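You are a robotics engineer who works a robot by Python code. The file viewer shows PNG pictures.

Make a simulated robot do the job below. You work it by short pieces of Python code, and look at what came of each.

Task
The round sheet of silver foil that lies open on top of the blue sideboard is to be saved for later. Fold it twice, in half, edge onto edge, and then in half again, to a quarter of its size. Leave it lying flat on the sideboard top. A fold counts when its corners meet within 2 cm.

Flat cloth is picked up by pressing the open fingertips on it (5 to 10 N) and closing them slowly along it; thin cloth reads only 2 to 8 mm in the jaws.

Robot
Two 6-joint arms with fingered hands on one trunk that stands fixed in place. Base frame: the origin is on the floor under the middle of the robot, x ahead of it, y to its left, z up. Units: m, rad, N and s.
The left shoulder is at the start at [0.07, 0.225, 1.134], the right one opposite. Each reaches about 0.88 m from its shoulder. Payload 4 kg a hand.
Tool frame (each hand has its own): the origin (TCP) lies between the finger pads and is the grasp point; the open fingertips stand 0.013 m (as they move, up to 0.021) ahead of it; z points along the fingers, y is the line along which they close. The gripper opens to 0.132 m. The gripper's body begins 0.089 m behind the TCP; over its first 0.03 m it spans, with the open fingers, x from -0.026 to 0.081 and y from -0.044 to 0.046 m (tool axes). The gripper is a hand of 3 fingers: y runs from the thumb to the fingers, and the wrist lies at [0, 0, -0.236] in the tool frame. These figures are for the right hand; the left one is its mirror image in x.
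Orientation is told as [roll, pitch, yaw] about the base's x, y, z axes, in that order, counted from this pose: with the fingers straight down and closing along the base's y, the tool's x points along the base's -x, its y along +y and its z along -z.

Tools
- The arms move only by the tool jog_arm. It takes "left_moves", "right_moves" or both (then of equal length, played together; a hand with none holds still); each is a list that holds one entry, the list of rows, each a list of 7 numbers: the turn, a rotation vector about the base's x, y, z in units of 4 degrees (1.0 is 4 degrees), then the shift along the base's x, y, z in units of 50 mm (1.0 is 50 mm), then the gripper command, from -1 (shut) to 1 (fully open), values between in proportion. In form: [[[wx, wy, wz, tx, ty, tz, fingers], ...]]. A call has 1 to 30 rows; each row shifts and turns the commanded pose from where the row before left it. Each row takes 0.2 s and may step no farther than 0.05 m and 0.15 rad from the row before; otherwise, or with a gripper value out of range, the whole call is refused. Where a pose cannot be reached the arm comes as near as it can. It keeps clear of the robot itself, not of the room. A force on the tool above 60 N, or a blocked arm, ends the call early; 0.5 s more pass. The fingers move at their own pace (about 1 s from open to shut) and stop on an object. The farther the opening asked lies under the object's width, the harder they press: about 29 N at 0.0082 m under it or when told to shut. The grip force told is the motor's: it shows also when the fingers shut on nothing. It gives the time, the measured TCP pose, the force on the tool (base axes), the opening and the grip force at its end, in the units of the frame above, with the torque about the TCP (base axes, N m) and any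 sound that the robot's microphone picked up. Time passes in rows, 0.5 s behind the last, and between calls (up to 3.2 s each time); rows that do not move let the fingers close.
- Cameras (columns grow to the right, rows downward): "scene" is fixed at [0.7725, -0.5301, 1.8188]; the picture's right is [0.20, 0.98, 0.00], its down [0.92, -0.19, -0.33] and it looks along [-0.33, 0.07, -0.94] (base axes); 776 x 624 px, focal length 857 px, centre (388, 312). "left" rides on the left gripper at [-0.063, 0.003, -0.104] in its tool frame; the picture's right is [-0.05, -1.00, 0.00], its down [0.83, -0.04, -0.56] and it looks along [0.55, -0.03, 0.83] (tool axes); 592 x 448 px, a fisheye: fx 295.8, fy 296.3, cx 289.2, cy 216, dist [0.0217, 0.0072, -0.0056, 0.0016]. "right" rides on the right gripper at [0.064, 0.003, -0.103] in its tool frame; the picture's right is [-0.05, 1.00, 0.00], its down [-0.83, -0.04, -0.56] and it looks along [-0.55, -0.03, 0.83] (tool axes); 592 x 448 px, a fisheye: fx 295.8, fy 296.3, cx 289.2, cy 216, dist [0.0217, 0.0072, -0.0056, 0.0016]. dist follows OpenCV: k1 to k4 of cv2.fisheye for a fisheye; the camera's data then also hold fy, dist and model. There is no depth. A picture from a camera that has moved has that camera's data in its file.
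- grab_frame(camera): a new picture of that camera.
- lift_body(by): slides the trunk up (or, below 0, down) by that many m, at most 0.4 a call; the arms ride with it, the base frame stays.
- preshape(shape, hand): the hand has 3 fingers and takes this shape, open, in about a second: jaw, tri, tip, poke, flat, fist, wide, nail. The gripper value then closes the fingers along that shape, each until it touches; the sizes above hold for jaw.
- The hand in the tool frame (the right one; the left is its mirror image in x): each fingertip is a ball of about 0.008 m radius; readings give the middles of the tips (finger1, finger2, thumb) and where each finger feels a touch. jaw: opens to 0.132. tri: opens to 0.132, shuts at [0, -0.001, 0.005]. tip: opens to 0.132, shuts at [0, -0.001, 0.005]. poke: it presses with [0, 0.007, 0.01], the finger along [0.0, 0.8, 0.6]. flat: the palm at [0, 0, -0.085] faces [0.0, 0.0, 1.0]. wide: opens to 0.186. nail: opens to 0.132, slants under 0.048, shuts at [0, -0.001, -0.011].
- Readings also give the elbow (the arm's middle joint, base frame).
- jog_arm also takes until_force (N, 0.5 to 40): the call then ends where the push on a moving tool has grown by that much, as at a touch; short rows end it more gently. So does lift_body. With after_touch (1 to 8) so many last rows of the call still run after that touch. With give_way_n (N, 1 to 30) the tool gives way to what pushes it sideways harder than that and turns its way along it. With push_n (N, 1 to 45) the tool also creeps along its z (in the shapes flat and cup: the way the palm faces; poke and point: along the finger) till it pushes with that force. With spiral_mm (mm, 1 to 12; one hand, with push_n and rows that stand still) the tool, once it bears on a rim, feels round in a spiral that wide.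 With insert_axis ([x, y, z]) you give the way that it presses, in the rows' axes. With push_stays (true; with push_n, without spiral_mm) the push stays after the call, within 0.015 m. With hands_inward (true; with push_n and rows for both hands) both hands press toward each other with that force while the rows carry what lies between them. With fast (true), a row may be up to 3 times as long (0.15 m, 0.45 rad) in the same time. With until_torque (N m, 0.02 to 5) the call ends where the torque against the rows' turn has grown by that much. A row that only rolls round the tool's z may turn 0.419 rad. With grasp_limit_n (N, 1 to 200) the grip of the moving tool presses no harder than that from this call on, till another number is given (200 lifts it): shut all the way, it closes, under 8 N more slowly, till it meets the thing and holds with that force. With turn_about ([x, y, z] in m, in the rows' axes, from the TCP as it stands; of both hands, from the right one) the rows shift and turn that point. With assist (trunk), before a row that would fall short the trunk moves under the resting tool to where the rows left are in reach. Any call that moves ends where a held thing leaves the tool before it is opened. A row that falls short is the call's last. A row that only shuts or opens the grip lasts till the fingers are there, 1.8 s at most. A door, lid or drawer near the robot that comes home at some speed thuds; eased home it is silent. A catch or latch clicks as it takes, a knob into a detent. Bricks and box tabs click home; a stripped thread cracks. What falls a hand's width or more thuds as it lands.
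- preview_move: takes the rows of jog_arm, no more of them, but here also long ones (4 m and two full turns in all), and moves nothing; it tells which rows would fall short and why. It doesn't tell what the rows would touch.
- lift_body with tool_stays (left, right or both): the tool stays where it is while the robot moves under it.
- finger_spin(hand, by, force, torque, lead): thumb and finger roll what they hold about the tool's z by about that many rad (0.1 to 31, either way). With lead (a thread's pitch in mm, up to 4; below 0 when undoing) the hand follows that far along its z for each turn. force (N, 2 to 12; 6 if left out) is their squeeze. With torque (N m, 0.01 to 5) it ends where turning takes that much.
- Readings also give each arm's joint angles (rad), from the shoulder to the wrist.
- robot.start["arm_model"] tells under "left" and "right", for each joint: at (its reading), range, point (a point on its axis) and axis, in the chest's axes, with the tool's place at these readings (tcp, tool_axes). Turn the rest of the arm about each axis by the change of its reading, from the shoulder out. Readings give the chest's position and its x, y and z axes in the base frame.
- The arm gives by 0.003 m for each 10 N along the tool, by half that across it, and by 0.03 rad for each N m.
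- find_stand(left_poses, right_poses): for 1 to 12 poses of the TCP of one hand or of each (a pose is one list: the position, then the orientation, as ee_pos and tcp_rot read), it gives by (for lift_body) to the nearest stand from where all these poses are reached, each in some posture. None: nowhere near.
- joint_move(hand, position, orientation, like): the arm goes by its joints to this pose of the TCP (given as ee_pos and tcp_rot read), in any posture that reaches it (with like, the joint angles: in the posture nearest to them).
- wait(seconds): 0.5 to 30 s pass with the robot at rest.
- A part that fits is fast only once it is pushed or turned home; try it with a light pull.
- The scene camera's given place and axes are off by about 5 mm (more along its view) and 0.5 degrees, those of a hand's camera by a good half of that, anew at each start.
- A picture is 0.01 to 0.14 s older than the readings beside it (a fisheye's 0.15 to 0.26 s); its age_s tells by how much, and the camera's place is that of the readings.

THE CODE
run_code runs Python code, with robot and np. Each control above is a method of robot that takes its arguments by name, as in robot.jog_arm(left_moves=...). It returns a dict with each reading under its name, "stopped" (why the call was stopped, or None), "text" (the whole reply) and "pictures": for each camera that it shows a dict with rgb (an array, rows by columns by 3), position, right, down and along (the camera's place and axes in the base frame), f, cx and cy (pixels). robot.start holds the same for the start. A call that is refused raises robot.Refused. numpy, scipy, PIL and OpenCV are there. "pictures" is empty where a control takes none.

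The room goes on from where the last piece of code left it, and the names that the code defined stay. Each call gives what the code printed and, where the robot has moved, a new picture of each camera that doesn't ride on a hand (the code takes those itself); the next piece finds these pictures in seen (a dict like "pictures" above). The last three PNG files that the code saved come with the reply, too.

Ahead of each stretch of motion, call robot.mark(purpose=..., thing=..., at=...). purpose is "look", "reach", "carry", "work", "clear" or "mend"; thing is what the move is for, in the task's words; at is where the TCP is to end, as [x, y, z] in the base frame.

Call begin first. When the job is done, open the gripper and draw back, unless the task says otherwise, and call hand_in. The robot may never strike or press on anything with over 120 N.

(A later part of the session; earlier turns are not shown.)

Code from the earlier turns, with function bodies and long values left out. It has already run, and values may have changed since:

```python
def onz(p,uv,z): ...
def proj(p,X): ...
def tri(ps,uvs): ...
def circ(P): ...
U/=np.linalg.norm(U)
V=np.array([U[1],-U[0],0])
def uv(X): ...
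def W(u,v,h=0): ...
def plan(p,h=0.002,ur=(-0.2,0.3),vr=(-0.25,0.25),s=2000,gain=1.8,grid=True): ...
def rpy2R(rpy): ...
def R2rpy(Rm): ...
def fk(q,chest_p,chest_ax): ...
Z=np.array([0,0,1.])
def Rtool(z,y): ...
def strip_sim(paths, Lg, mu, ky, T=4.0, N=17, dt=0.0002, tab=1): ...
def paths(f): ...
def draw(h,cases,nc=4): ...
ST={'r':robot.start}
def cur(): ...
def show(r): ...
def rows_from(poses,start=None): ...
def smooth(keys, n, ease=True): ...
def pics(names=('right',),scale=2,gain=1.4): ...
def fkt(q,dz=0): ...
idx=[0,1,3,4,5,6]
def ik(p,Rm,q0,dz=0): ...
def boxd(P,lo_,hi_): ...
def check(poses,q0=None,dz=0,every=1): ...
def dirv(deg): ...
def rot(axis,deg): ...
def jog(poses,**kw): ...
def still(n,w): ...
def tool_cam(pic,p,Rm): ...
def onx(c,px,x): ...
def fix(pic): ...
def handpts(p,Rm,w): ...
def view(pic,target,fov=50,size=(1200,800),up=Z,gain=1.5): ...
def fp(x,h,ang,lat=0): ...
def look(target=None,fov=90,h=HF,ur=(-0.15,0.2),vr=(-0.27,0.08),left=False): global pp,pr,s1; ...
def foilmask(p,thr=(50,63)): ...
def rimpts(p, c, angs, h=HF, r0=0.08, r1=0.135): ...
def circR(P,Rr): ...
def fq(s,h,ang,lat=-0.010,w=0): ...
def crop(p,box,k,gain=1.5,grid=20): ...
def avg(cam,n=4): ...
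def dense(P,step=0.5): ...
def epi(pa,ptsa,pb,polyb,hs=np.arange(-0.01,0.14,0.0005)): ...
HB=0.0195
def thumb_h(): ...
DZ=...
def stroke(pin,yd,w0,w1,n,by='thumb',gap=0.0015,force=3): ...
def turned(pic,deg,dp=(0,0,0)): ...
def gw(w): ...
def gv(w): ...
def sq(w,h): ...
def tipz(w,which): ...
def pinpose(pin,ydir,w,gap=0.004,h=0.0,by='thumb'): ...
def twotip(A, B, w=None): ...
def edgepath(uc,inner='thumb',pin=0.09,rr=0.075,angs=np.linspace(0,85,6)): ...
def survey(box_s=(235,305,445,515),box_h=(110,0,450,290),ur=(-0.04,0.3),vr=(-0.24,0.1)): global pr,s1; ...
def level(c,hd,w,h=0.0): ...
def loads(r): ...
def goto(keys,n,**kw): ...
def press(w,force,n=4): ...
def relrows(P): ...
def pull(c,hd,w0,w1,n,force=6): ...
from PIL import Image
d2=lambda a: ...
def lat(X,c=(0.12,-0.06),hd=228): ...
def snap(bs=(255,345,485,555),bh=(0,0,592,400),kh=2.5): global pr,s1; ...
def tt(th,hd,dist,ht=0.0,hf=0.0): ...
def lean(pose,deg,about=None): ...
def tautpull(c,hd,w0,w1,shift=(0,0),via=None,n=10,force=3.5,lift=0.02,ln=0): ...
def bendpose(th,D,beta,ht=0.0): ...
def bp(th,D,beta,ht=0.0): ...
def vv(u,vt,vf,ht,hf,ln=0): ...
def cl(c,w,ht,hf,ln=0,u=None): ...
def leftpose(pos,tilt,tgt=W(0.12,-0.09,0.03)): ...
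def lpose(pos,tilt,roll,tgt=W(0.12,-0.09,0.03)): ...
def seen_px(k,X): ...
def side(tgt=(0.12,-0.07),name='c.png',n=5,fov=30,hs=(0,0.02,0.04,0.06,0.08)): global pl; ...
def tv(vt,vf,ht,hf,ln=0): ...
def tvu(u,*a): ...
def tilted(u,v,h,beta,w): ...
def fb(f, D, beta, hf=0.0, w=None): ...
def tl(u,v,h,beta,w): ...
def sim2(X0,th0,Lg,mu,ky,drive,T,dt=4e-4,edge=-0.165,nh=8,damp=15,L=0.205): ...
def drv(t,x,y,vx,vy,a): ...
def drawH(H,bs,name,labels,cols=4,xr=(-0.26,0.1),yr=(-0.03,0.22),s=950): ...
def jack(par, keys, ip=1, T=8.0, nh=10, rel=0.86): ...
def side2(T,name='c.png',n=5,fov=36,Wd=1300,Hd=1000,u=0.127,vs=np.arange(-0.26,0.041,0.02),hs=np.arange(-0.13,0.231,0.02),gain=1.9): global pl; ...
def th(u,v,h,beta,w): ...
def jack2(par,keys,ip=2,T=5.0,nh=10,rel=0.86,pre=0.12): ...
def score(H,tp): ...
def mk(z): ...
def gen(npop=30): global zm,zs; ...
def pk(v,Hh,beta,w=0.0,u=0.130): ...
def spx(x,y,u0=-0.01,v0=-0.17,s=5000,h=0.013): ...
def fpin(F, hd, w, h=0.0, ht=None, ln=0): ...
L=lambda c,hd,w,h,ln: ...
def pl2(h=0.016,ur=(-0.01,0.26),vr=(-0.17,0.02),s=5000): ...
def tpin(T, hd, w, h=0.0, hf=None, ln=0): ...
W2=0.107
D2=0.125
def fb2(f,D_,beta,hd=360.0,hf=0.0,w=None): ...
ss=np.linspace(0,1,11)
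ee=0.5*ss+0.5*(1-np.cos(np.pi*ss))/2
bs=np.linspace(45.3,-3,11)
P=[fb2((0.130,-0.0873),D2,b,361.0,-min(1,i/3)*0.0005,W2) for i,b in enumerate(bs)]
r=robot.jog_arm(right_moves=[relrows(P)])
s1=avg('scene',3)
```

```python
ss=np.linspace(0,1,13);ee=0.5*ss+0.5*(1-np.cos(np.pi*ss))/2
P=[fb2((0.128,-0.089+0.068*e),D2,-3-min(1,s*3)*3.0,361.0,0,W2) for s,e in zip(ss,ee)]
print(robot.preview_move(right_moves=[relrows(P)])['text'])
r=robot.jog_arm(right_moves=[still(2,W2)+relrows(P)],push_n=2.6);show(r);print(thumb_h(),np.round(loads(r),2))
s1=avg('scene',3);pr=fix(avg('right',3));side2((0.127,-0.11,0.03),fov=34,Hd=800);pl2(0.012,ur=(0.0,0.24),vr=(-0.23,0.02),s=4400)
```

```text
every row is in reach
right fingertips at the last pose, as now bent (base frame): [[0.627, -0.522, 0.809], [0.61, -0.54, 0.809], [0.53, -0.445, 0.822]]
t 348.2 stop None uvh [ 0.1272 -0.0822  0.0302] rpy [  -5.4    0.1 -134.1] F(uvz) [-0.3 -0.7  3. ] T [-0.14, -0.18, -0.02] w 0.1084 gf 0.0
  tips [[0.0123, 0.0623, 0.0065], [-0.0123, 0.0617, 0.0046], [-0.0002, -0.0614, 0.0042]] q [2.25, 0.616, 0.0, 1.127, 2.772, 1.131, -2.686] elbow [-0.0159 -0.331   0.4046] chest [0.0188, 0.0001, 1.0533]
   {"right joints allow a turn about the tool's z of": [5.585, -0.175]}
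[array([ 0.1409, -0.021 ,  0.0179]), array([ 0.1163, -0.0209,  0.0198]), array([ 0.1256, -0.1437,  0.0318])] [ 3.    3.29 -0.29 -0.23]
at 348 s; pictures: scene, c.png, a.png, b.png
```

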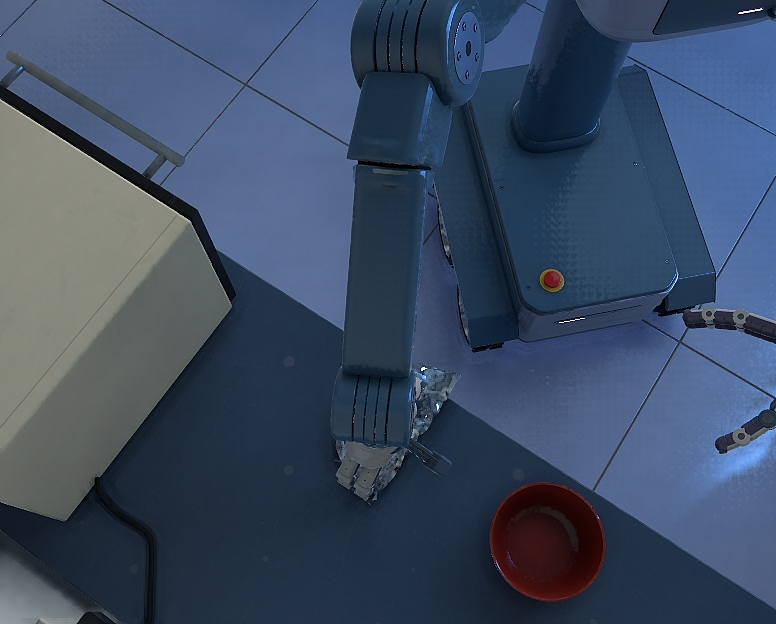

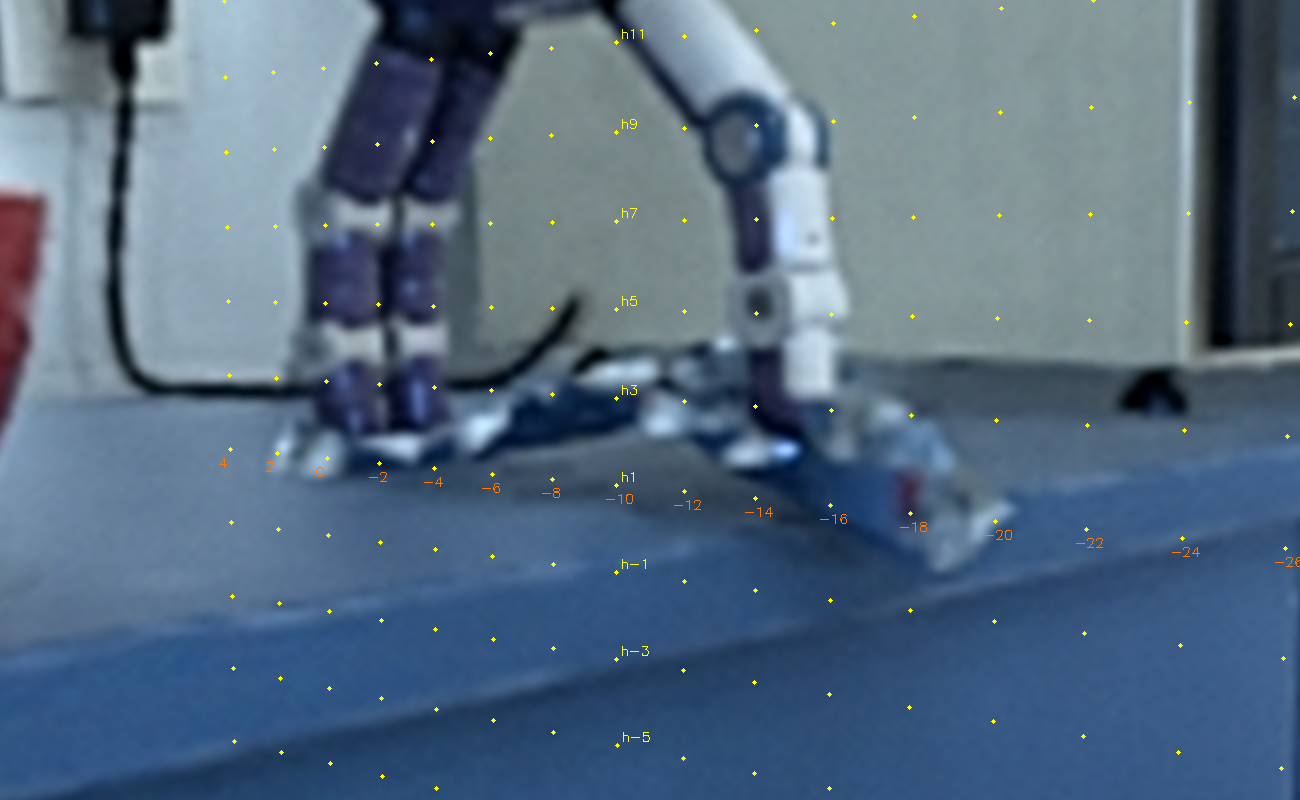

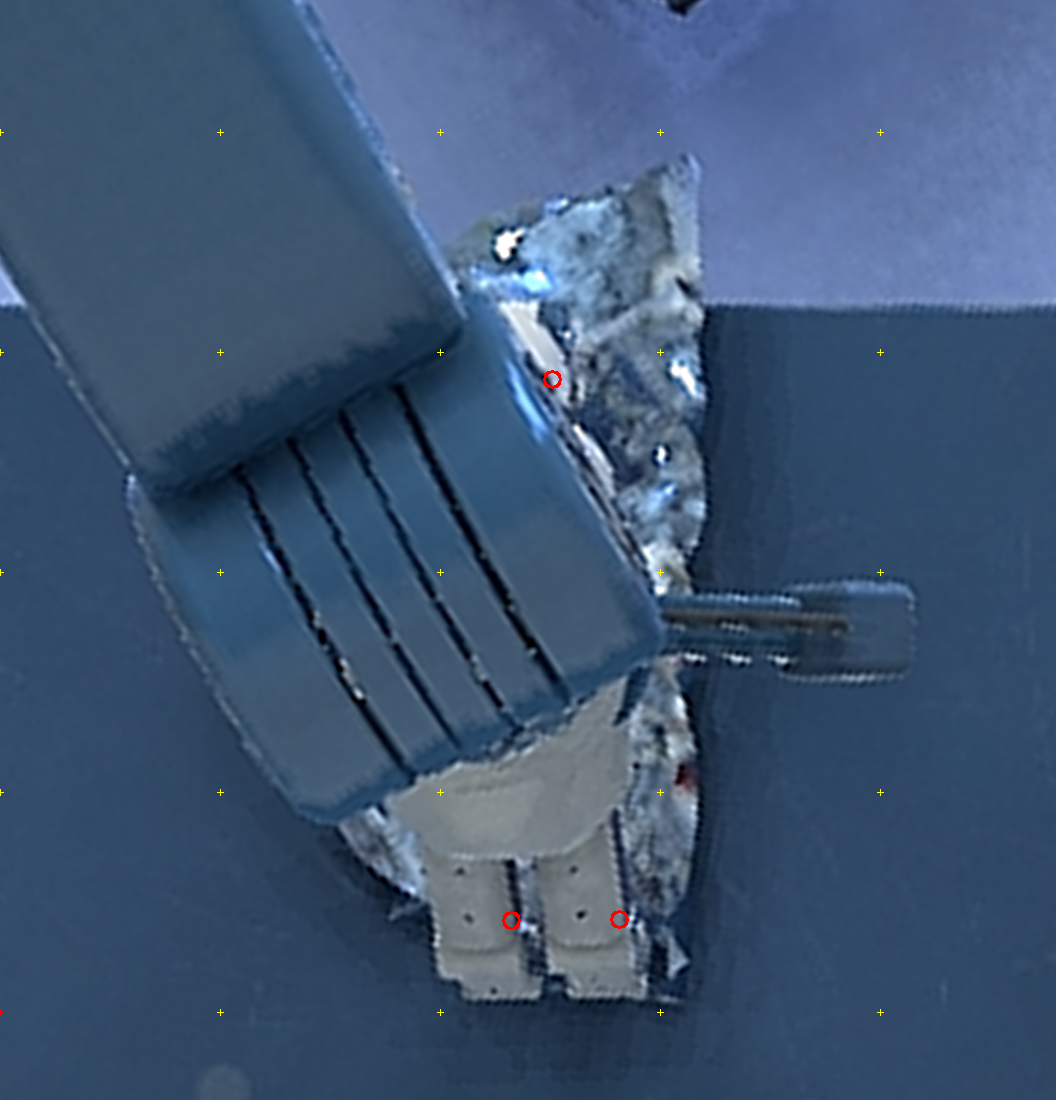

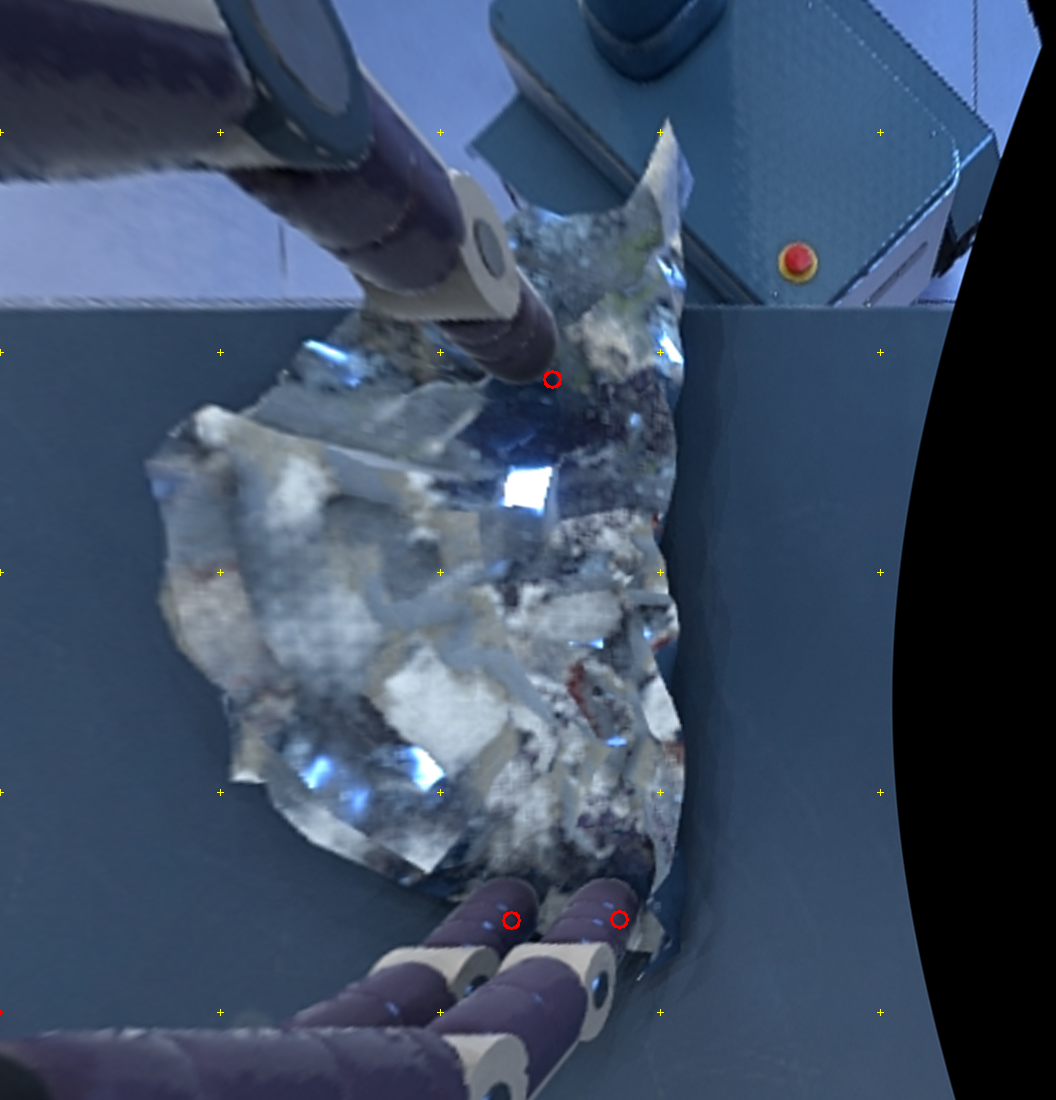

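```python
F0=np.array((0.1285,-0.021));F1=np.array((0.042,-0.078))
P=[fb2(F0,w+0.018,b,361.0,0,w) for w,b in ((W2,-5.4),(0.111,-3.2),(0.115,-1.2),(0.119,0.0))]
W3=0.119;c0=F0-d2(361)*0.085;c1=F1-d2(270)*0.085
for s in np.linspace(0,1,15)[1:]:
    e=0.5*s+0.5*(1-np.cos(np.pi*s))/2;h_=361-91*e;P.append(fb2(c0+(c1-c0)*e+d2(h_)*0.085,W3+0.018,0,h_,0,W3))
print(robot.preview_move(right_moves=[relrows(P)])['text'])
robot.mark(purpose='mend',thing='foil half: flatten it and turn its rims to the front',at=[float(x) for x in P[-1][0]])
r=robot.jog_arm(right_moves=[relrows(P)],push_n=3.2);show(r);ST['w']=W3;print(thumb_h(),np.round(loads(r),2))
s1=avg('scene',3);pr=fix(avg('right',3));side2((0.127,-0.11,0.03),fov=34,Hd=700);pl2(0.014,vr=(-0.2,-0.01))
```

```text
every row is in reach
right fingertips at the last pose, as now bent (base frame): [[0.53, -0.556, 0.806], [0.514, -0.539, 0.807], [0.609, -0.46, 0.809]]
t 352.1 stop None uvh [ 0.1099 -0.075   0.0238] rpy [ -0.2   0.1 135.1] F(uvz) [0.4 1.1 4.4] T [-0.18, 0.17, 0.08] w 0.1195 gf 0.1
  tips [[0.0121, 0.068, 0.0058], [-0.0111, 0.0675, 0.0056], [0.0002, -0.0676, 0.0041]] q [2.335, 0.681, 0.0, 1.267, 2.611, 0.993, -1.016] elbow [-0.0435 -0.3374  0.417 ] chest [0.0191, -0.0, 1.0533]
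   {"right joints allow a turn about the tool's z of": [4.014, -1.92]}
[array([ 0.042 , -0.0624,  0.0178]), array([ 0.0423, -0.0856,  0.018 ]), array([ 0.1775, -0.0754,  0.0199])] [ 4.4   4.    0.4  -0.25]
at 352 s; pictures: scene, c.png, a.png, b.png
```

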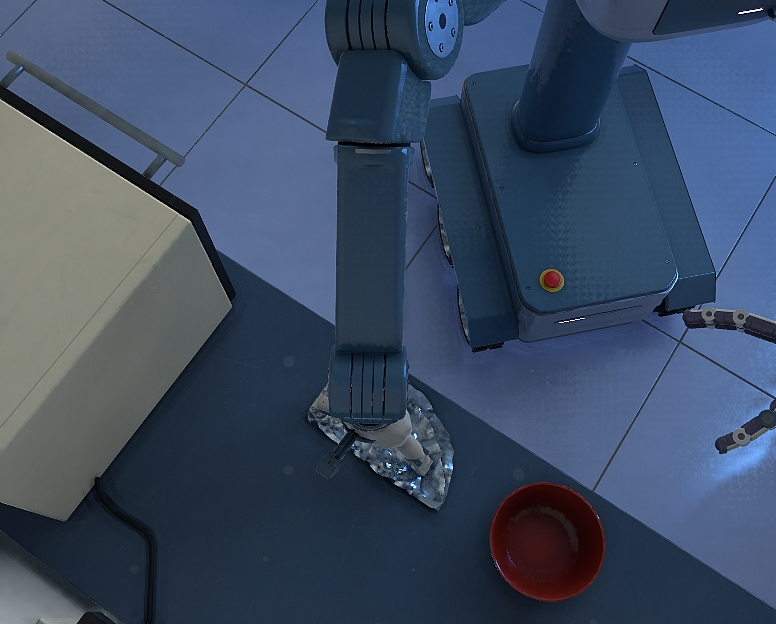

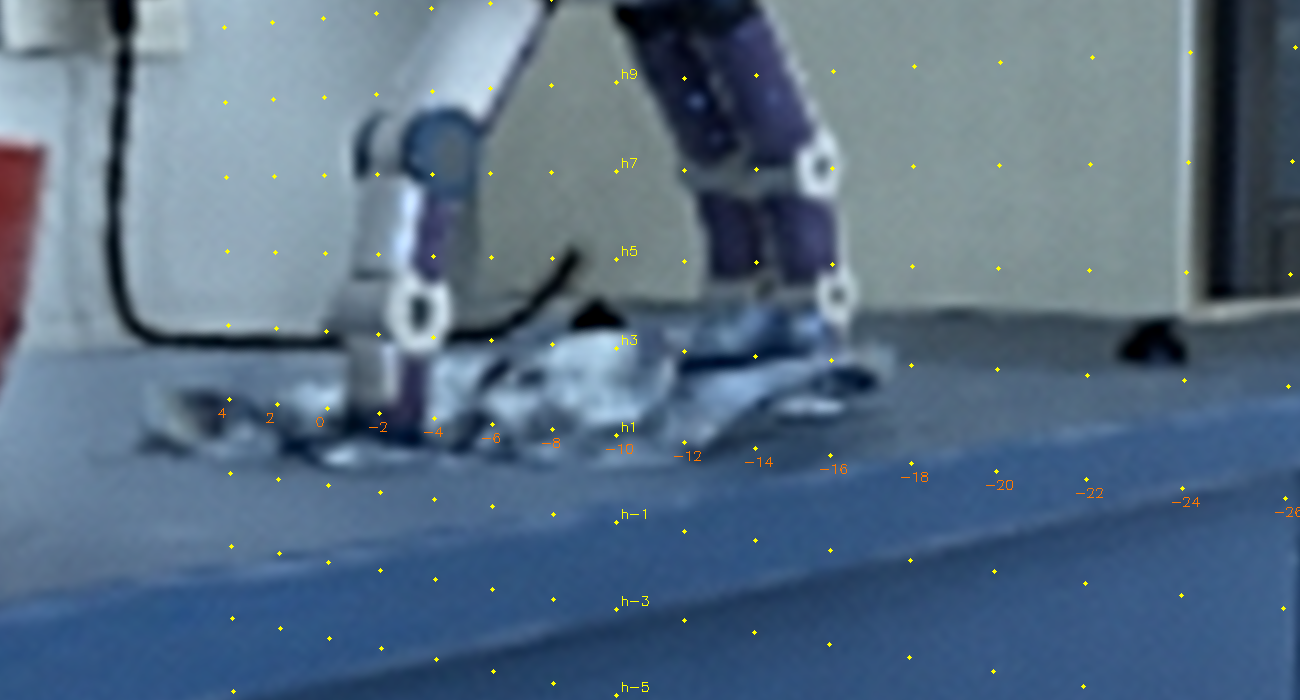

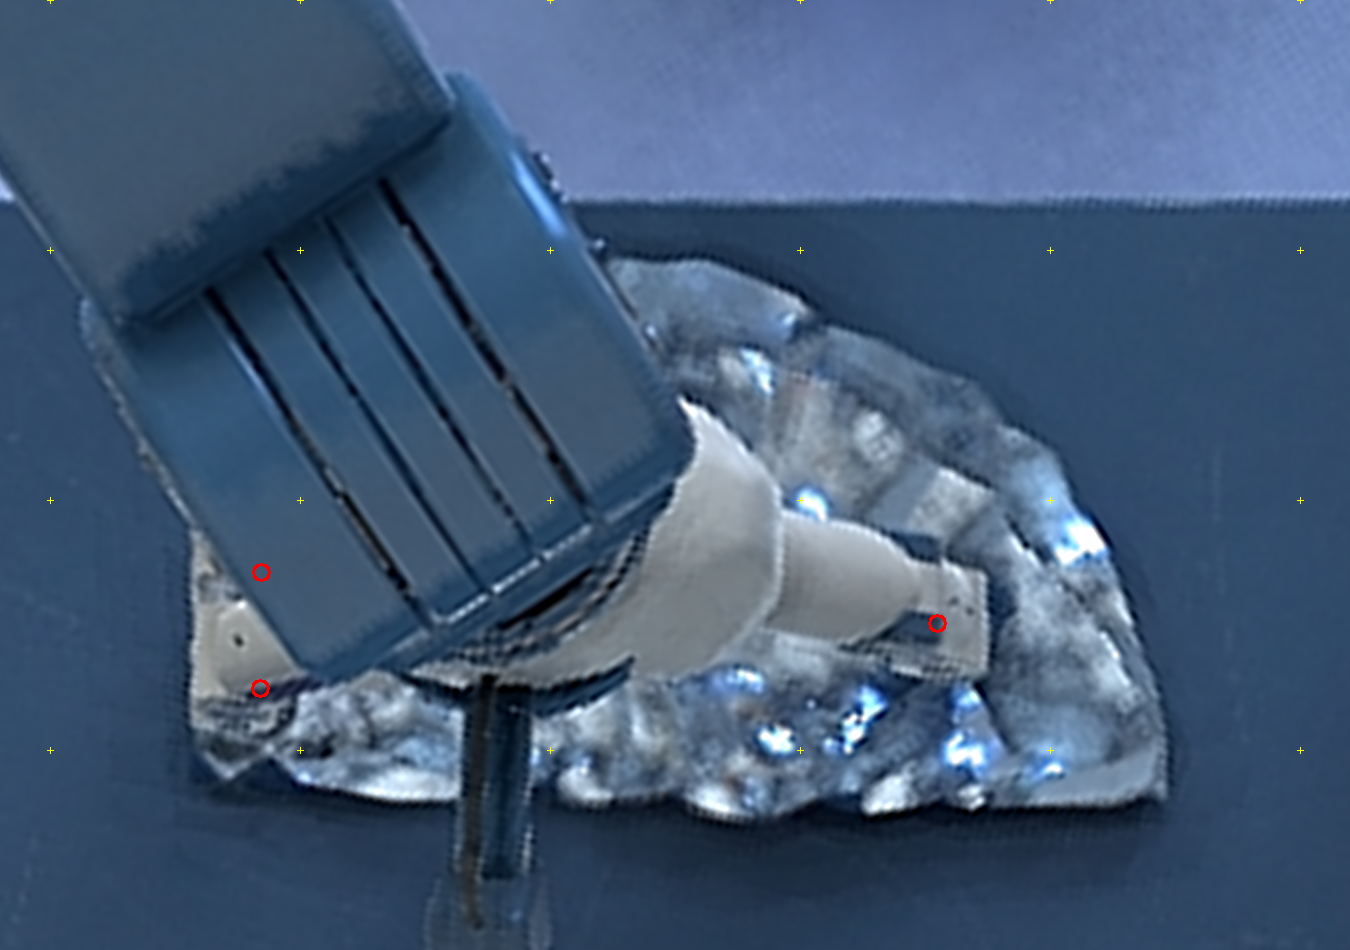

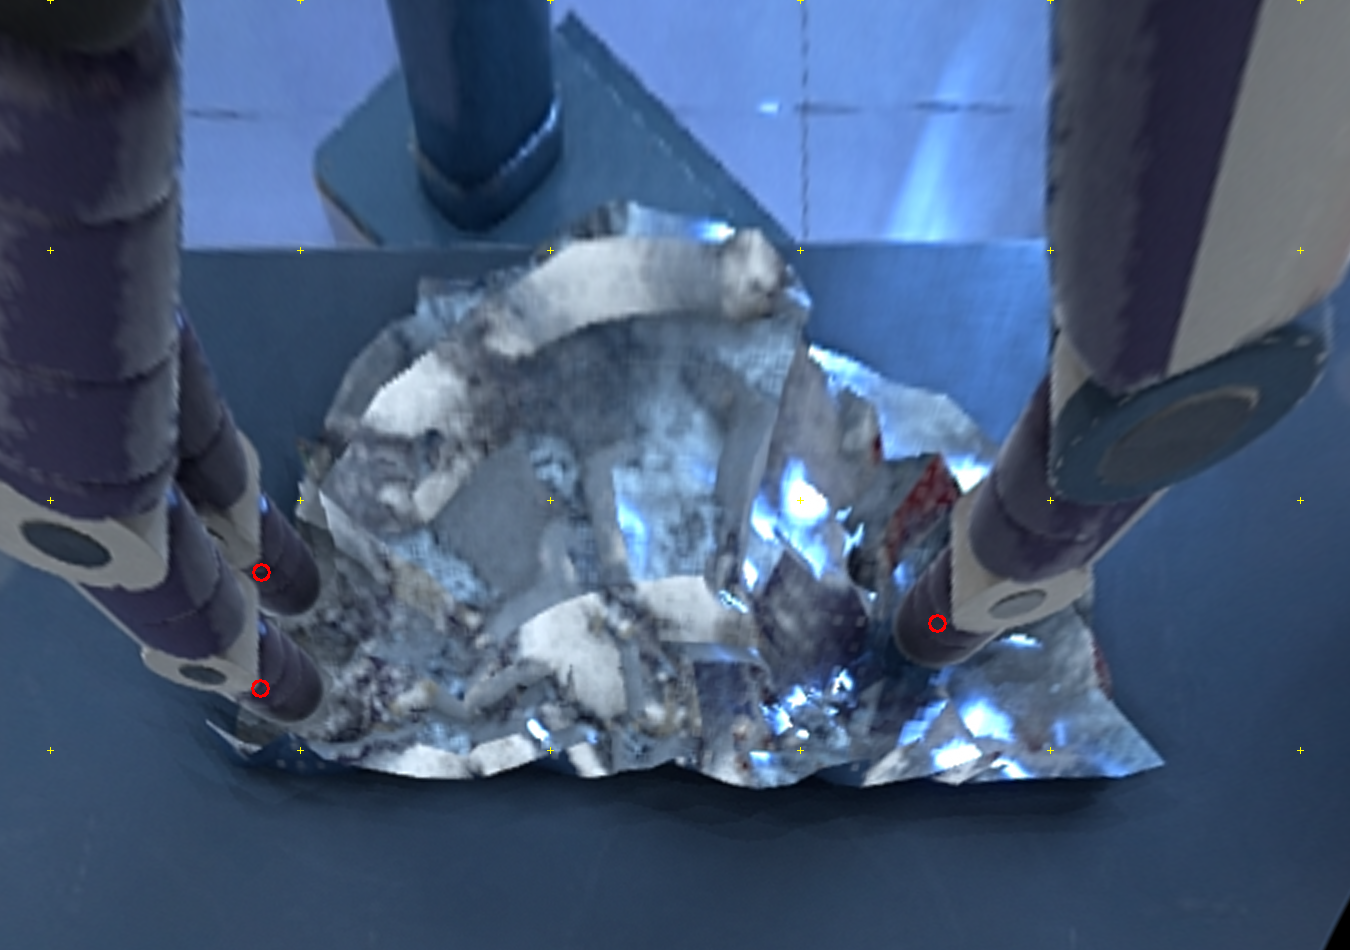

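```python
def sidep(A,B,lam,yaw=0.0,w=None):
    # thumb ball at A, finger2 ball at B (u,v,h); tool z as near as possible to lam deg from down, heading yaw
    A=W(*A);B=W(*B);d=np.linalg.norm(B-A);o=np.sqrt(d*d-0.012**2)/2;w_=2*o-0.018
    a=np.array([0,-o,tipz(w_,'t')]);b=np.array([-0.012,o,tipz(w_,'f')])
    zz=-Z*np.cos(np.radians(lam))+dirv(yaw)*np.sin(np.radians(lam))
    def fr(e,z):
        e=e/np.linalg.norm(e);z=z-e*(z@e);z/=np.linalg.norm(z);return np.c_[np.cross(e,z),e,z]
    Rm=fr(B-A,zz)@fr(b-a,np.array([0,0,1.0])).T
    return (B-Rm@b,Rm,w_ if w is None else w)
p0,Ra=cur()
G0=sidep((0.135,-0.182,0.036),(0.09,-0.172,0.036),62)
A=[(p0+0.008*Z,Ra,0.123),(p0+0.022*Z,Ra,0.123)]
A+=smooth([A[-1],L((0.11,-0.13),272,0.08,0.05,25),G0],14)
print(robot.preview_move(right_moves=[rows_from(A)])['text']);check(A,dz=DZ,every=5);print(G0[2],np.round(G0[1].T@np.c_[U,V,Z],2))
```

```text
every row is in reach
right fingertips at the last pose, as now bent (base frame): [[0.477, -0.489, 0.855], [0.464, -0.489, 0.835], [0.529, -0.37, 0.813]]
0 [ 0.1099 -0.075   0.0318] [ 2.35  0.68  1.27  2.61  1.01 -1.01] err 0.0 0.0 elb [-0.03 -0.32  0.41] wr [ 0.11 -0.08  0.27] oven 0.194
5 [ 0.1096 -0.1151  0.069 ] [ 2.71  0.79  1.77  1.96  0.85 -0.45] err 0.0 0.0 elb [-0.1  -0.36  0.46] wr [ 0.11 -0.18  0.3 ] oven 0.215
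10 [ 0.1116 -0.1609  0.0684] [2.84 0.99 2.3  0.9  1.07 0.24] err 0.0 0.0 elb [-0.16 -0.36  0.42] wr [ 0.1  -0.32  0.24] oven 0.206
15 [ 0.114  -0.1783  0.0431] [2.56 1.07 2.45 0.23 1.37 0.44] err 0.0 0.0 elb [-0.15 -0.33  0.37] wr [ 0.08 -0.38  0.16] oven 0.176
0.02650842616853576 [[ 0.36  0.4   0.84]
 [-0.92  0.31  0.24]
 [ 0.16  0.86 -0.48]]
at 352 s; pictures: scene
```

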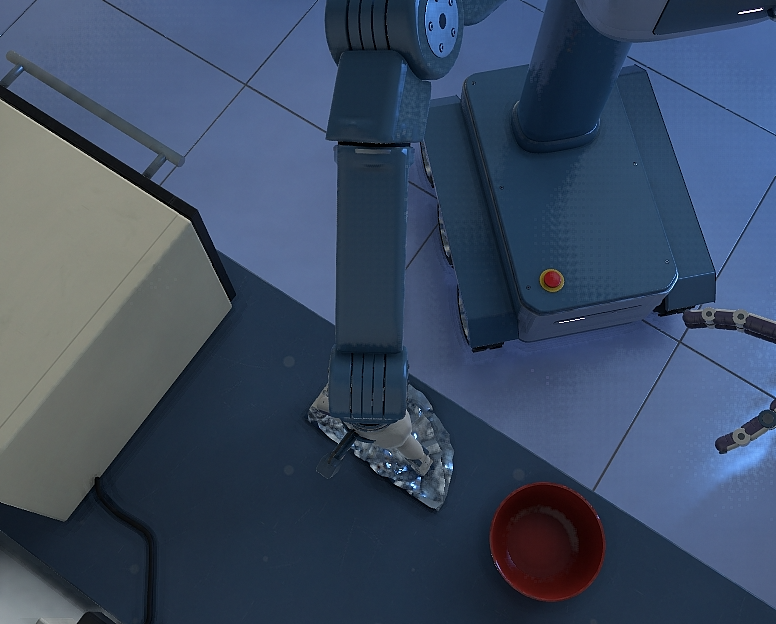

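```python
def unfold(B,vc,ut,r0=0.067):
    K=[]
    for th_,lam,dv,rr in ((9,62,0,r0),(25,64,0,r0),(45,60,-0.001,r0),(70,50,-0.002,r0),(95,38,-0.004,r0),(120,25,-0.006,r0+0.001),(145,13,-0.008,r0+0.002),(168,4,-0.009,r0+0.003)):
        t=np.radians(th_);n=np.array([-np.sin(t),-np.cos(t)])
        A=(ut,vc+dv-rr*np.cos(t)+(0 if th_<20 else 0.008*n[0]),0.0125+rr*np.sin(t)+(0 if th_<20 else 0.008*n[1]))
        K.append(sidep(A,B,lam))
    return K
Bp_=(0.092,-0.137,0.0192)
K=[sidep((0.137,-0.150,0.022),Bp_,62),sidep((0.139,-0.131,0.022),Bp_,62)]+unfold(Bp_,-0.045,0.134)
q=np.array([2.56,1.07,0,2.45,0.23,1.37,0.44])
for p,Rm,w in K:
    q,ep,er=ik(p,Rm,q,DZ);o=w/2+0.009
    print(np.round(q[idx],2),round(ep,4),'w',round(w,3),'thumb',np.round(uv(p+Rm@np.array([0,-o,tipz(w,'t')]))[0],3),'f1',np.round(uv(p+Rm@np.array([0.012,o,tipz(w,'f')]))[0],3),'z',np.round(Rm[:,2]@np.c_[U,V,Z],2),'y',np.round(Rm[:,1]@np.c_[U,V,Z],2))
```

```text
[ 2.7   1.57  2.34  0.09  1.22 -0.02] 0.0004 w 0.027 thumb [ 0.137 -0.15   0.022] f1 [ 0.1   -0.128  0.04 ] z [ 0.24  0.85 -0.47] y [-0.91  0.36  0.18]
[2.35 0.43 2.2  0.72 1.19 1.06] 0.0 w 0.028 thumb [ 0.139 -0.131  0.022] f1 [ 0.095 -0.125  0.04 ] z [-0.11  0.87 -0.48] y [-0.98 -0.03  0.18]
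[2.3  0.22 1.93 1.38 1.01 0.96] 0.0 w 0.03 thumb [ 0.134 -0.111  0.023] f1 [ 0.089 -0.124  0.039] z [-0.42  0.72 -0.56] y [-0.9  -0.42  0.14]
[2.37 0.3  2.02 1.21 1.   1.21] 0.0 w 0.033 thumb [ 0.134 -0.109  0.034] f1 [ 0.084 -0.125  0.039] z [-0.33  0.74 -0.58] y [-0.89 -0.45 -0.08]
[2.51 0.54 2.11 0.99 0.97 1.48] 0.0 w 0.047 thumb [ 0.134 -0.099  0.054] f1 [ 0.077 -0.127  0.035] z [-0.16  0.74 -0.65] y [-0.75 -0.52 -0.4 ]
[2.63 0.75 2.08 1.03 0.9  1.47] 0.0 w 0.072 thumb [ 0.134 -0.077  0.073] f1 [ 0.072 -0.128  0.03 ] z [-0.07  0.68 -0.73] y [-0.58 -0.62 -0.53]
[2.68 0.82 1.96 1.27 0.81 1.27] 0.0 w 0.095 thumb [ 0.134 -0.051  0.08 ] f1 [ 0.071 -0.128  0.026] z [-0.02  0.57 -0.82] y [-0.47 -0.73 -0.5 ]
[2.65 0.81 1.79 1.66 0.74 0.96] 0.0 w 0.115 thumb [ 0.134 -0.024  0.075] f1 [ 0.07  -0.128  0.023] z [ 0.    0.43 -0.9 ] y [-0.4  -0.83 -0.4 ]
[2.54 0.75 1.56 2.13 0.77 0.58] 0.0 w 0.129 thumb [ 0.134 -0.001  0.059] f1 [ 0.07  -0.129  0.021] z [ 0.01  0.27 -0.96] y [-0.36 -0.9  -0.25]
[2.37 0.69 1.31 2.51 0.91 0.28] 0.0 w 0.138 thumb [0.134 0.013 0.035] f1 [ 0.069 -0.129  0.02 ] z [ 0.01  0.09 -1.  ] y [-0.34 -0.94 -0.09]
at 352 s; pictures: none, as the robot has not moved
```

```python
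p0,Ra=cur()
G0=sidep((0.138,-0.164,0.040),(0.090,-0.169,0.038),62)
A=[(p0+0.008*Z,Ra,0.123),(p0+0.022*Z,Ra,0.123)]
A+=smooth([A[-1],L((0.11,-0.125),268,0.07,0.05,25),(G0[0],G0[1],0.024)],14)
print(robot.preview_move(right_moves=[rows_from(A)])['text']);check(A,dz=DZ,every=5)
robot.mark(purpose='mend',thing='foil: reach for the open rims to unfold it',at=[float(x) for x in A[-1][0]])
r=jog(A);ST['w']=0.024;print(thumb_h())
s1=avg('scene',4);pr=fix(avg('right',4));side2((0.127,-0.12,0.03),fov=28,Hd=700)
Image.fromarray(plan(s1,0.02,(-0.01,0.26),(-0.2,-0.01),5000,1.5)).save('a.png');Image.fromarray(crop(pr,(60,0,530,300),3,1.4)).save('b.png')
```

```text
every row is in reach
right fingertips at the last pose, as now bent (base frame): [[0.466, -0.487, 0.855], [0.454, -0.482, 0.835], [0.556, -0.39, 0.82]]
0 [ 0.1099 -0.075   0.0318] [ 2.35  0.68  1.27  2.61  1.01 -1.01] err 0.0 0.0 elb [-0.03 -0.32  0.41] wr [ 0.11 -0.08  0.27] oven 0.194
5 [ 0.1095 -0.1088  0.0679] [ 2.67  0.76  1.72  2.04  0.85 -0.47] err 0.0 0.0 elb [-0.09 -0.36  0.46] wr [ 0.11 -0.17  0.3 ] oven 0.216
10 [ 0.1121 -0.15    0.0691] [2.72 0.68 2.2  1.1  0.94 0.5 ] err 0.0 0.0 elb [-0.08 -0.37  0.48] wr [ 0.13 -0.31  0.24] oven 0.259
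15 [ 0.1154 -0.1673  0.0462] [2.42 0.37 2.33 0.75 1.22 1.1 ] err 0.0 0.0 elb [ 0.05 -0.37  0.46] wr [ 0.14 -0.37  0.16] oven 0.28
t 356.1 stop None uvh [ 0.1158 -0.1681  0.0418] rpy [ 21.4  59.1 153.3] F(uvz) [ 0.4 -0.1  0.9] T [-0.01, 0.03, 0.01] w 0.0242 gf 0.0
  tips [[0.0119, 0.0194, 0.0054], [-0.0124, 0.0201, 0.0052], [0.0001, -0.0194, 0.0022]] q [2.407, 0.377, 0.0, 2.327, 0.731, 1.227, 1.107] elbow [ 0.0287 -0.3798  0.4711] chest [0.0194, -0.0005, 1.0533]
   {"right joints allow a turn about the tool's z of": [1.92, -4.014]}
[array([ 0.0983, -0.1575,  0.0531]), array([ 0.0936, -0.1695,  0.0324]), array([ 0.1347, -0.1661,  0.0372])]
at 356 s; pictures: scene, c.png, a.png, b.png
```

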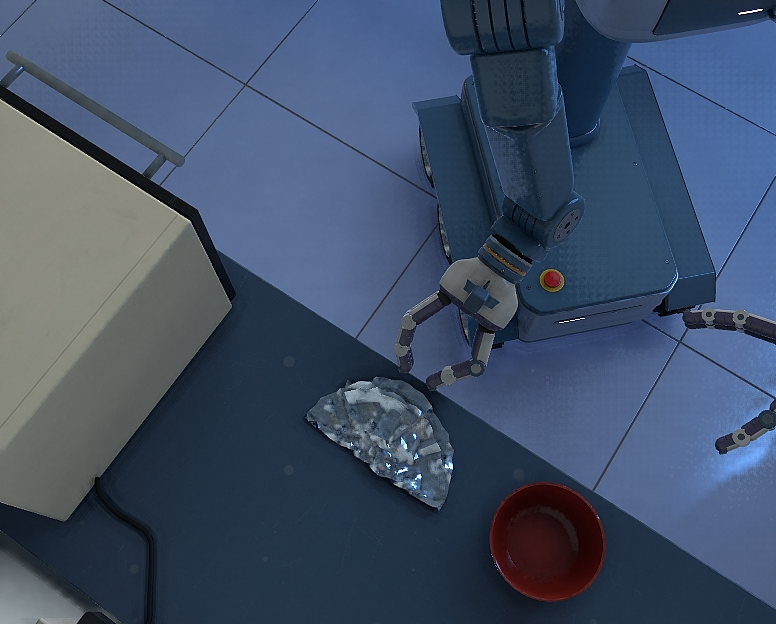

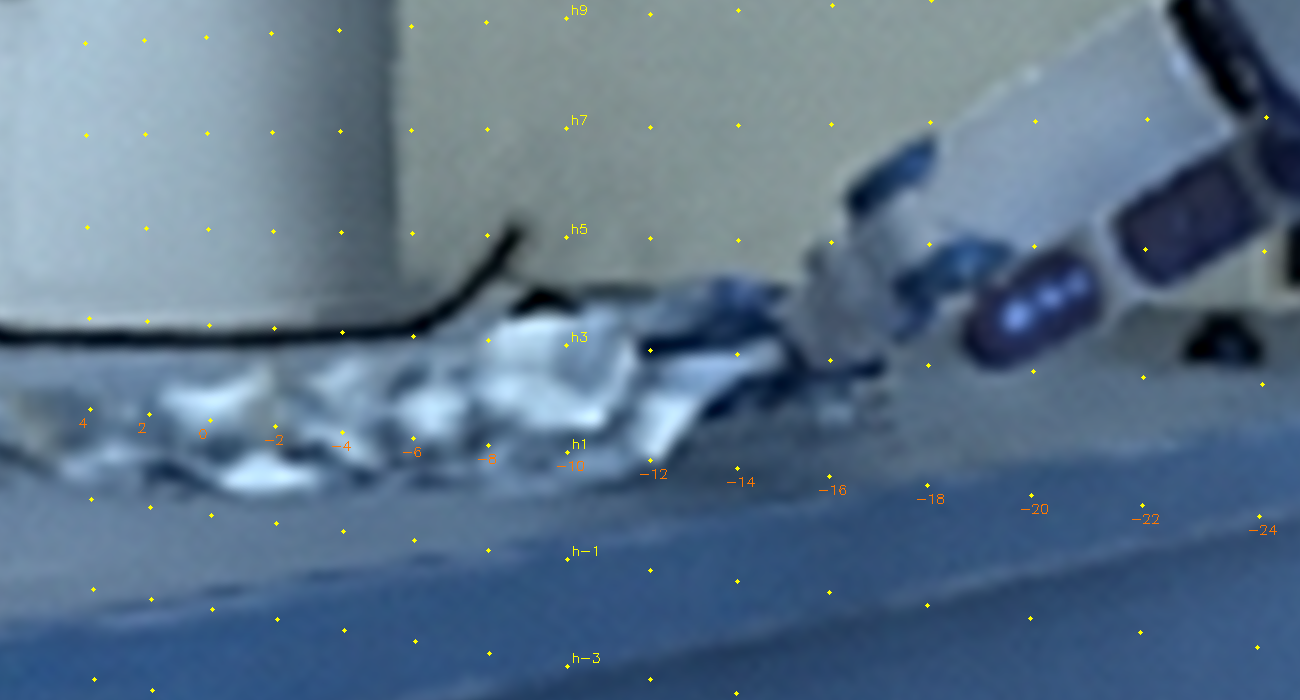

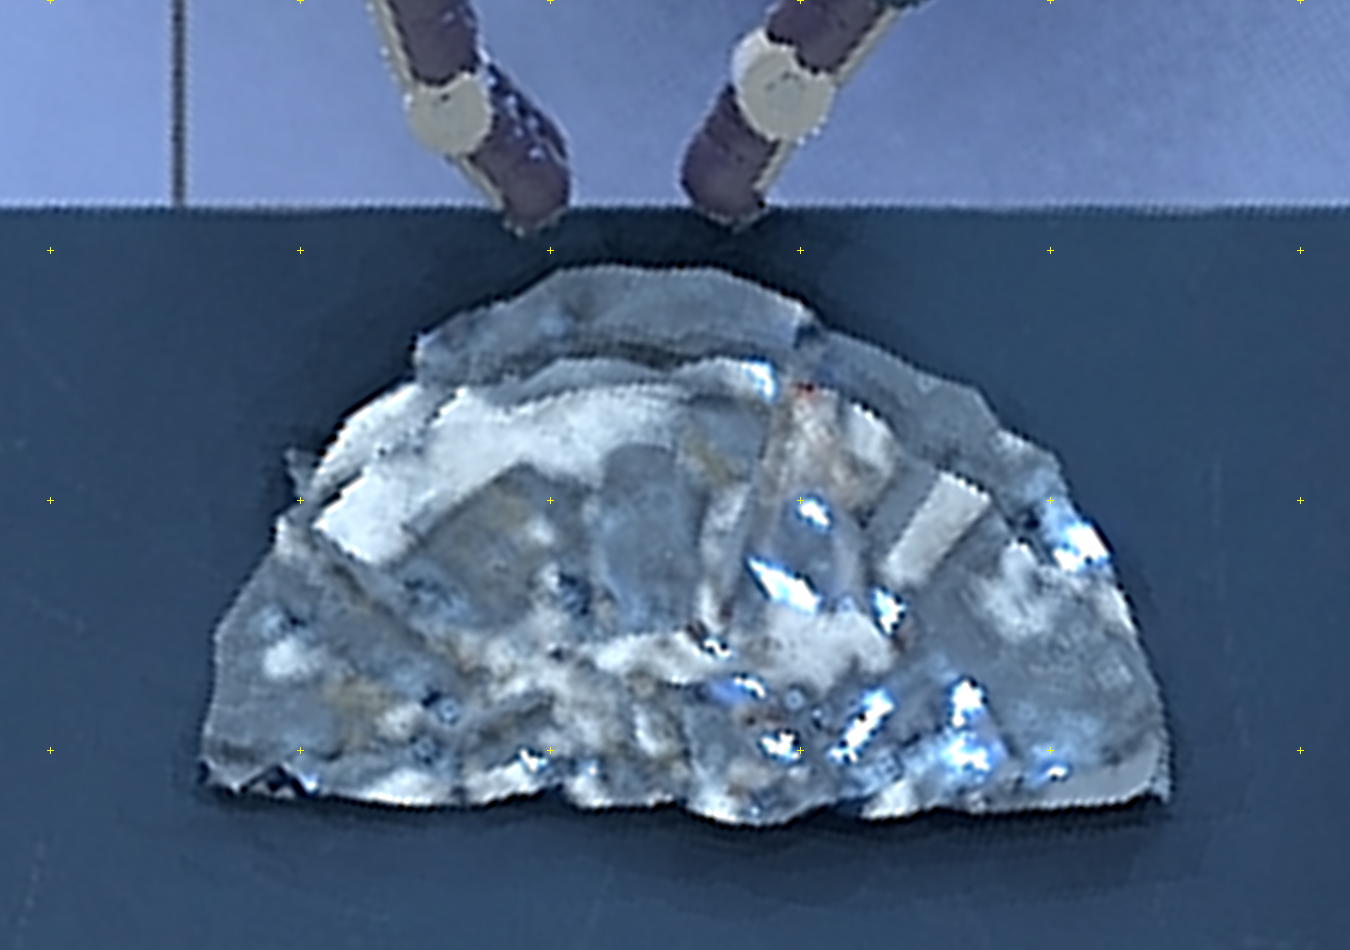

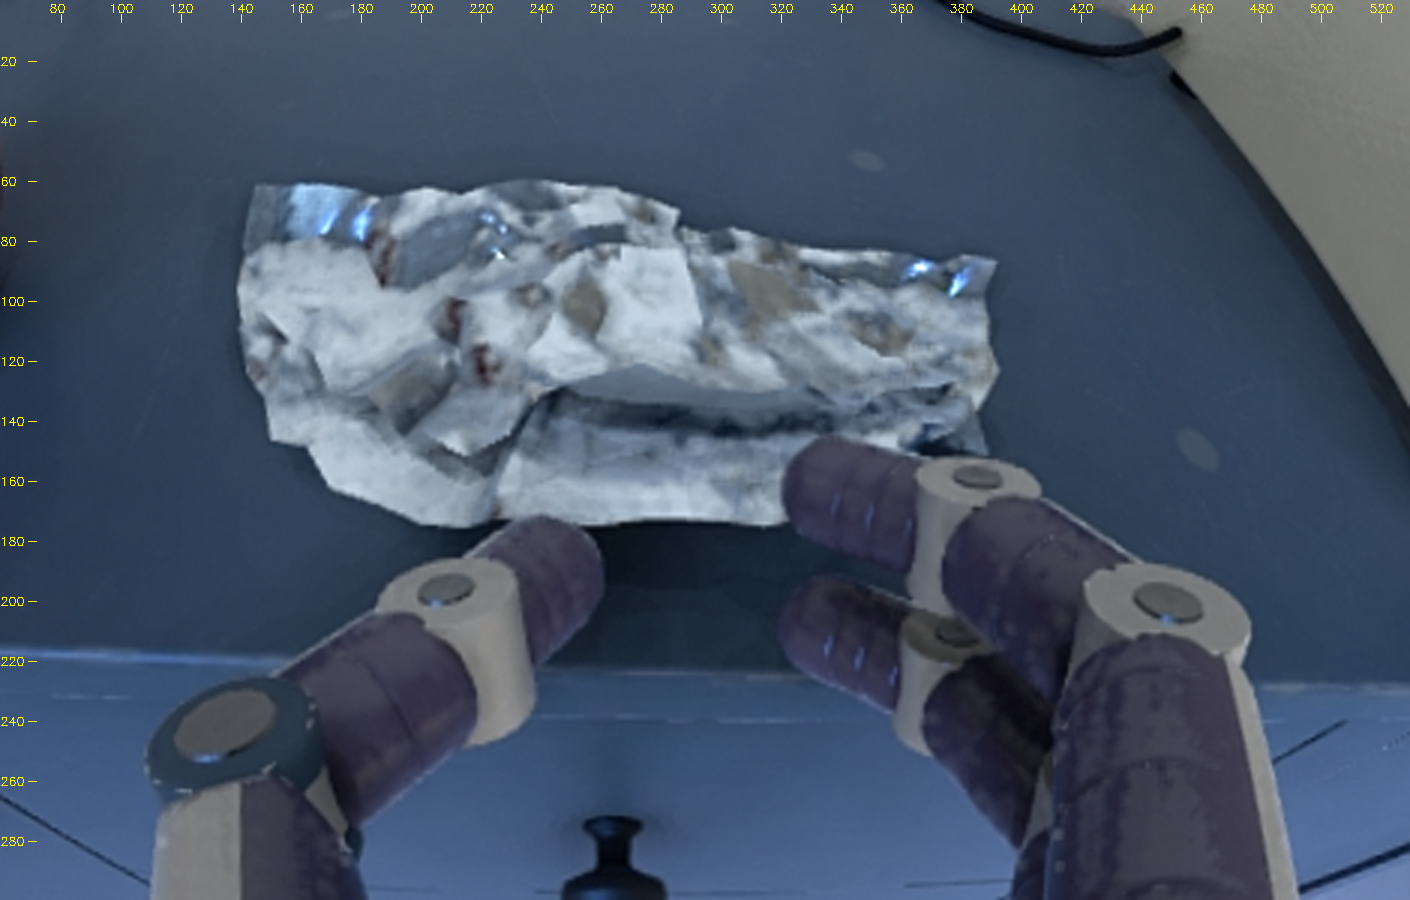

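```python
p0,Ra=cur()
E0=sidep((0.124,-0.150,0.041),(0.028,-0.170,0.043),70);E1=sidep((0.123,-0.144,0.0225),(0.027,-0.164,0.027),70)
P=smooth([(p0,Ra,0.024),E0,E1],8);P=[(p,Rm,min(E1[2],0.024+(E1[2]-0.024)*(i+1)/5)) for i,(p,Rm,w) in enumerate(P)]
print(robot.preview_move(right_moves=[rows_from(P)])['text']);check(P,dz=DZ,every=3);print(E1[2],np.round(E1[1].T@np.c_[U,V,Z],2))
for p,Rm,w in P: print(np.round(uv(p+Rm@np.array([0,-w/2-0.009,0.004]))[0],3),np.round(uv(p+Rm@np.array([-0.012,w/2+0.009,0.005]))[0],3))
```

```text
every row is in reach
right fingertips at the last pose, as now bent (base frame): [[0.476, -0.488, 0.837], [0.468, -0.484, 0.815], [0.503, -0.464, 0.82]]
0 [ 0.1087 -0.1679  0.044 ] [2.4  0.41 2.34 0.72 1.27 1.11] err 0.0 0.0 elb [ 0.04 -0.36  0.46] wr [ 0.13 -0.38  0.15] oven 0.275
3 [ 0.083  -0.1647  0.0489] [2.36 0.45 2.34 0.72 1.41 1.19] err 0.0 0.0 elb [ 0.03 -0.35  0.44] wr [ 0.12 -0.38  0.14] oven 0.258
6 [ 0.0759 -0.1576  0.0384] [2.28 0.41 2.29 0.74 1.45 1.25] err 0.0 0.0 elb [ 0.05 -0.34  0.43] wr [ 0.13 -0.37  0.12] oven 0.252
7 [ 0.0765 -0.1557  0.0318] [2.25 0.4  2.27 0.75 1.45 1.26] err 0.0 0.0 elb [ 0.06 -0.34  0.42] wr [ 0.13 -0.37  0.11] oven 0.252
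0.0794281786753709 [[ 0.09  0.37  0.93]
 [-0.97 -0.17  0.17]
 [-0.22  0.91 -0.34]]
[ 0.134 -0.164  0.037] [ 0.08  -0.17   0.036]
[ 0.131 -0.162  0.039] [ 0.066 -0.17   0.039]
[ 0.127 -0.16   0.04 ] [ 0.052 -0.17   0.042]
[ 0.125 -0.156  0.041] [ 0.039 -0.17   0.043]
[ 0.125 -0.151  0.041] [ 0.029 -0.17   0.043]
[ 0.123 -0.148  0.038] [ 0.027 -0.168  0.041]
[ 0.122 -0.146  0.029] [ 0.026 -0.166  0.033]
[ 0.123 -0.144  0.022] [ 0.027 -0.164  0.027]
at 356 s; pictures: scene
```

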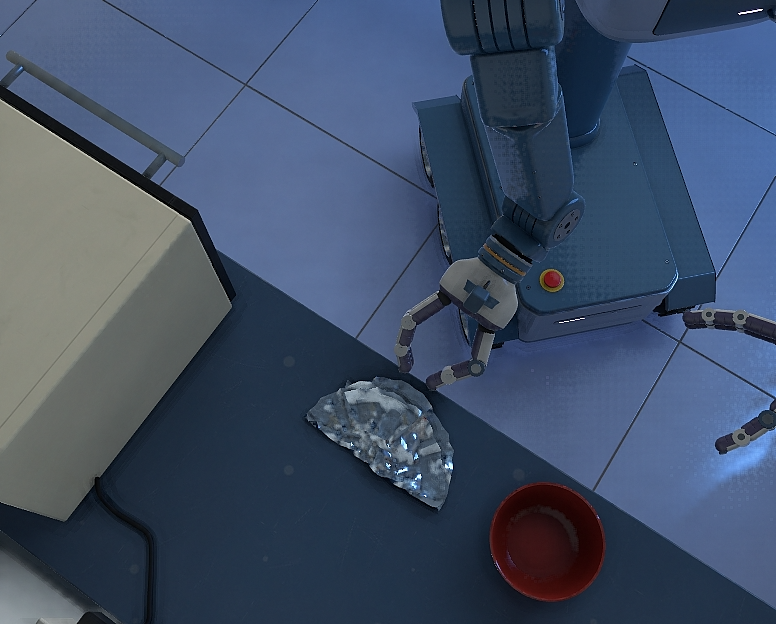

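```python
snap();side2((0.127,-0.10,0.03),fov=30)
print(thumb_h())
```

```text
[array([ 0.0983, -0.1575,  0.0531]), array([ 0.0936, -0.1695,  0.0324]), array([ 0.1347, -0.1661,  0.0372])]
at 356 s; pictures: a.png, b.png, c.png
```

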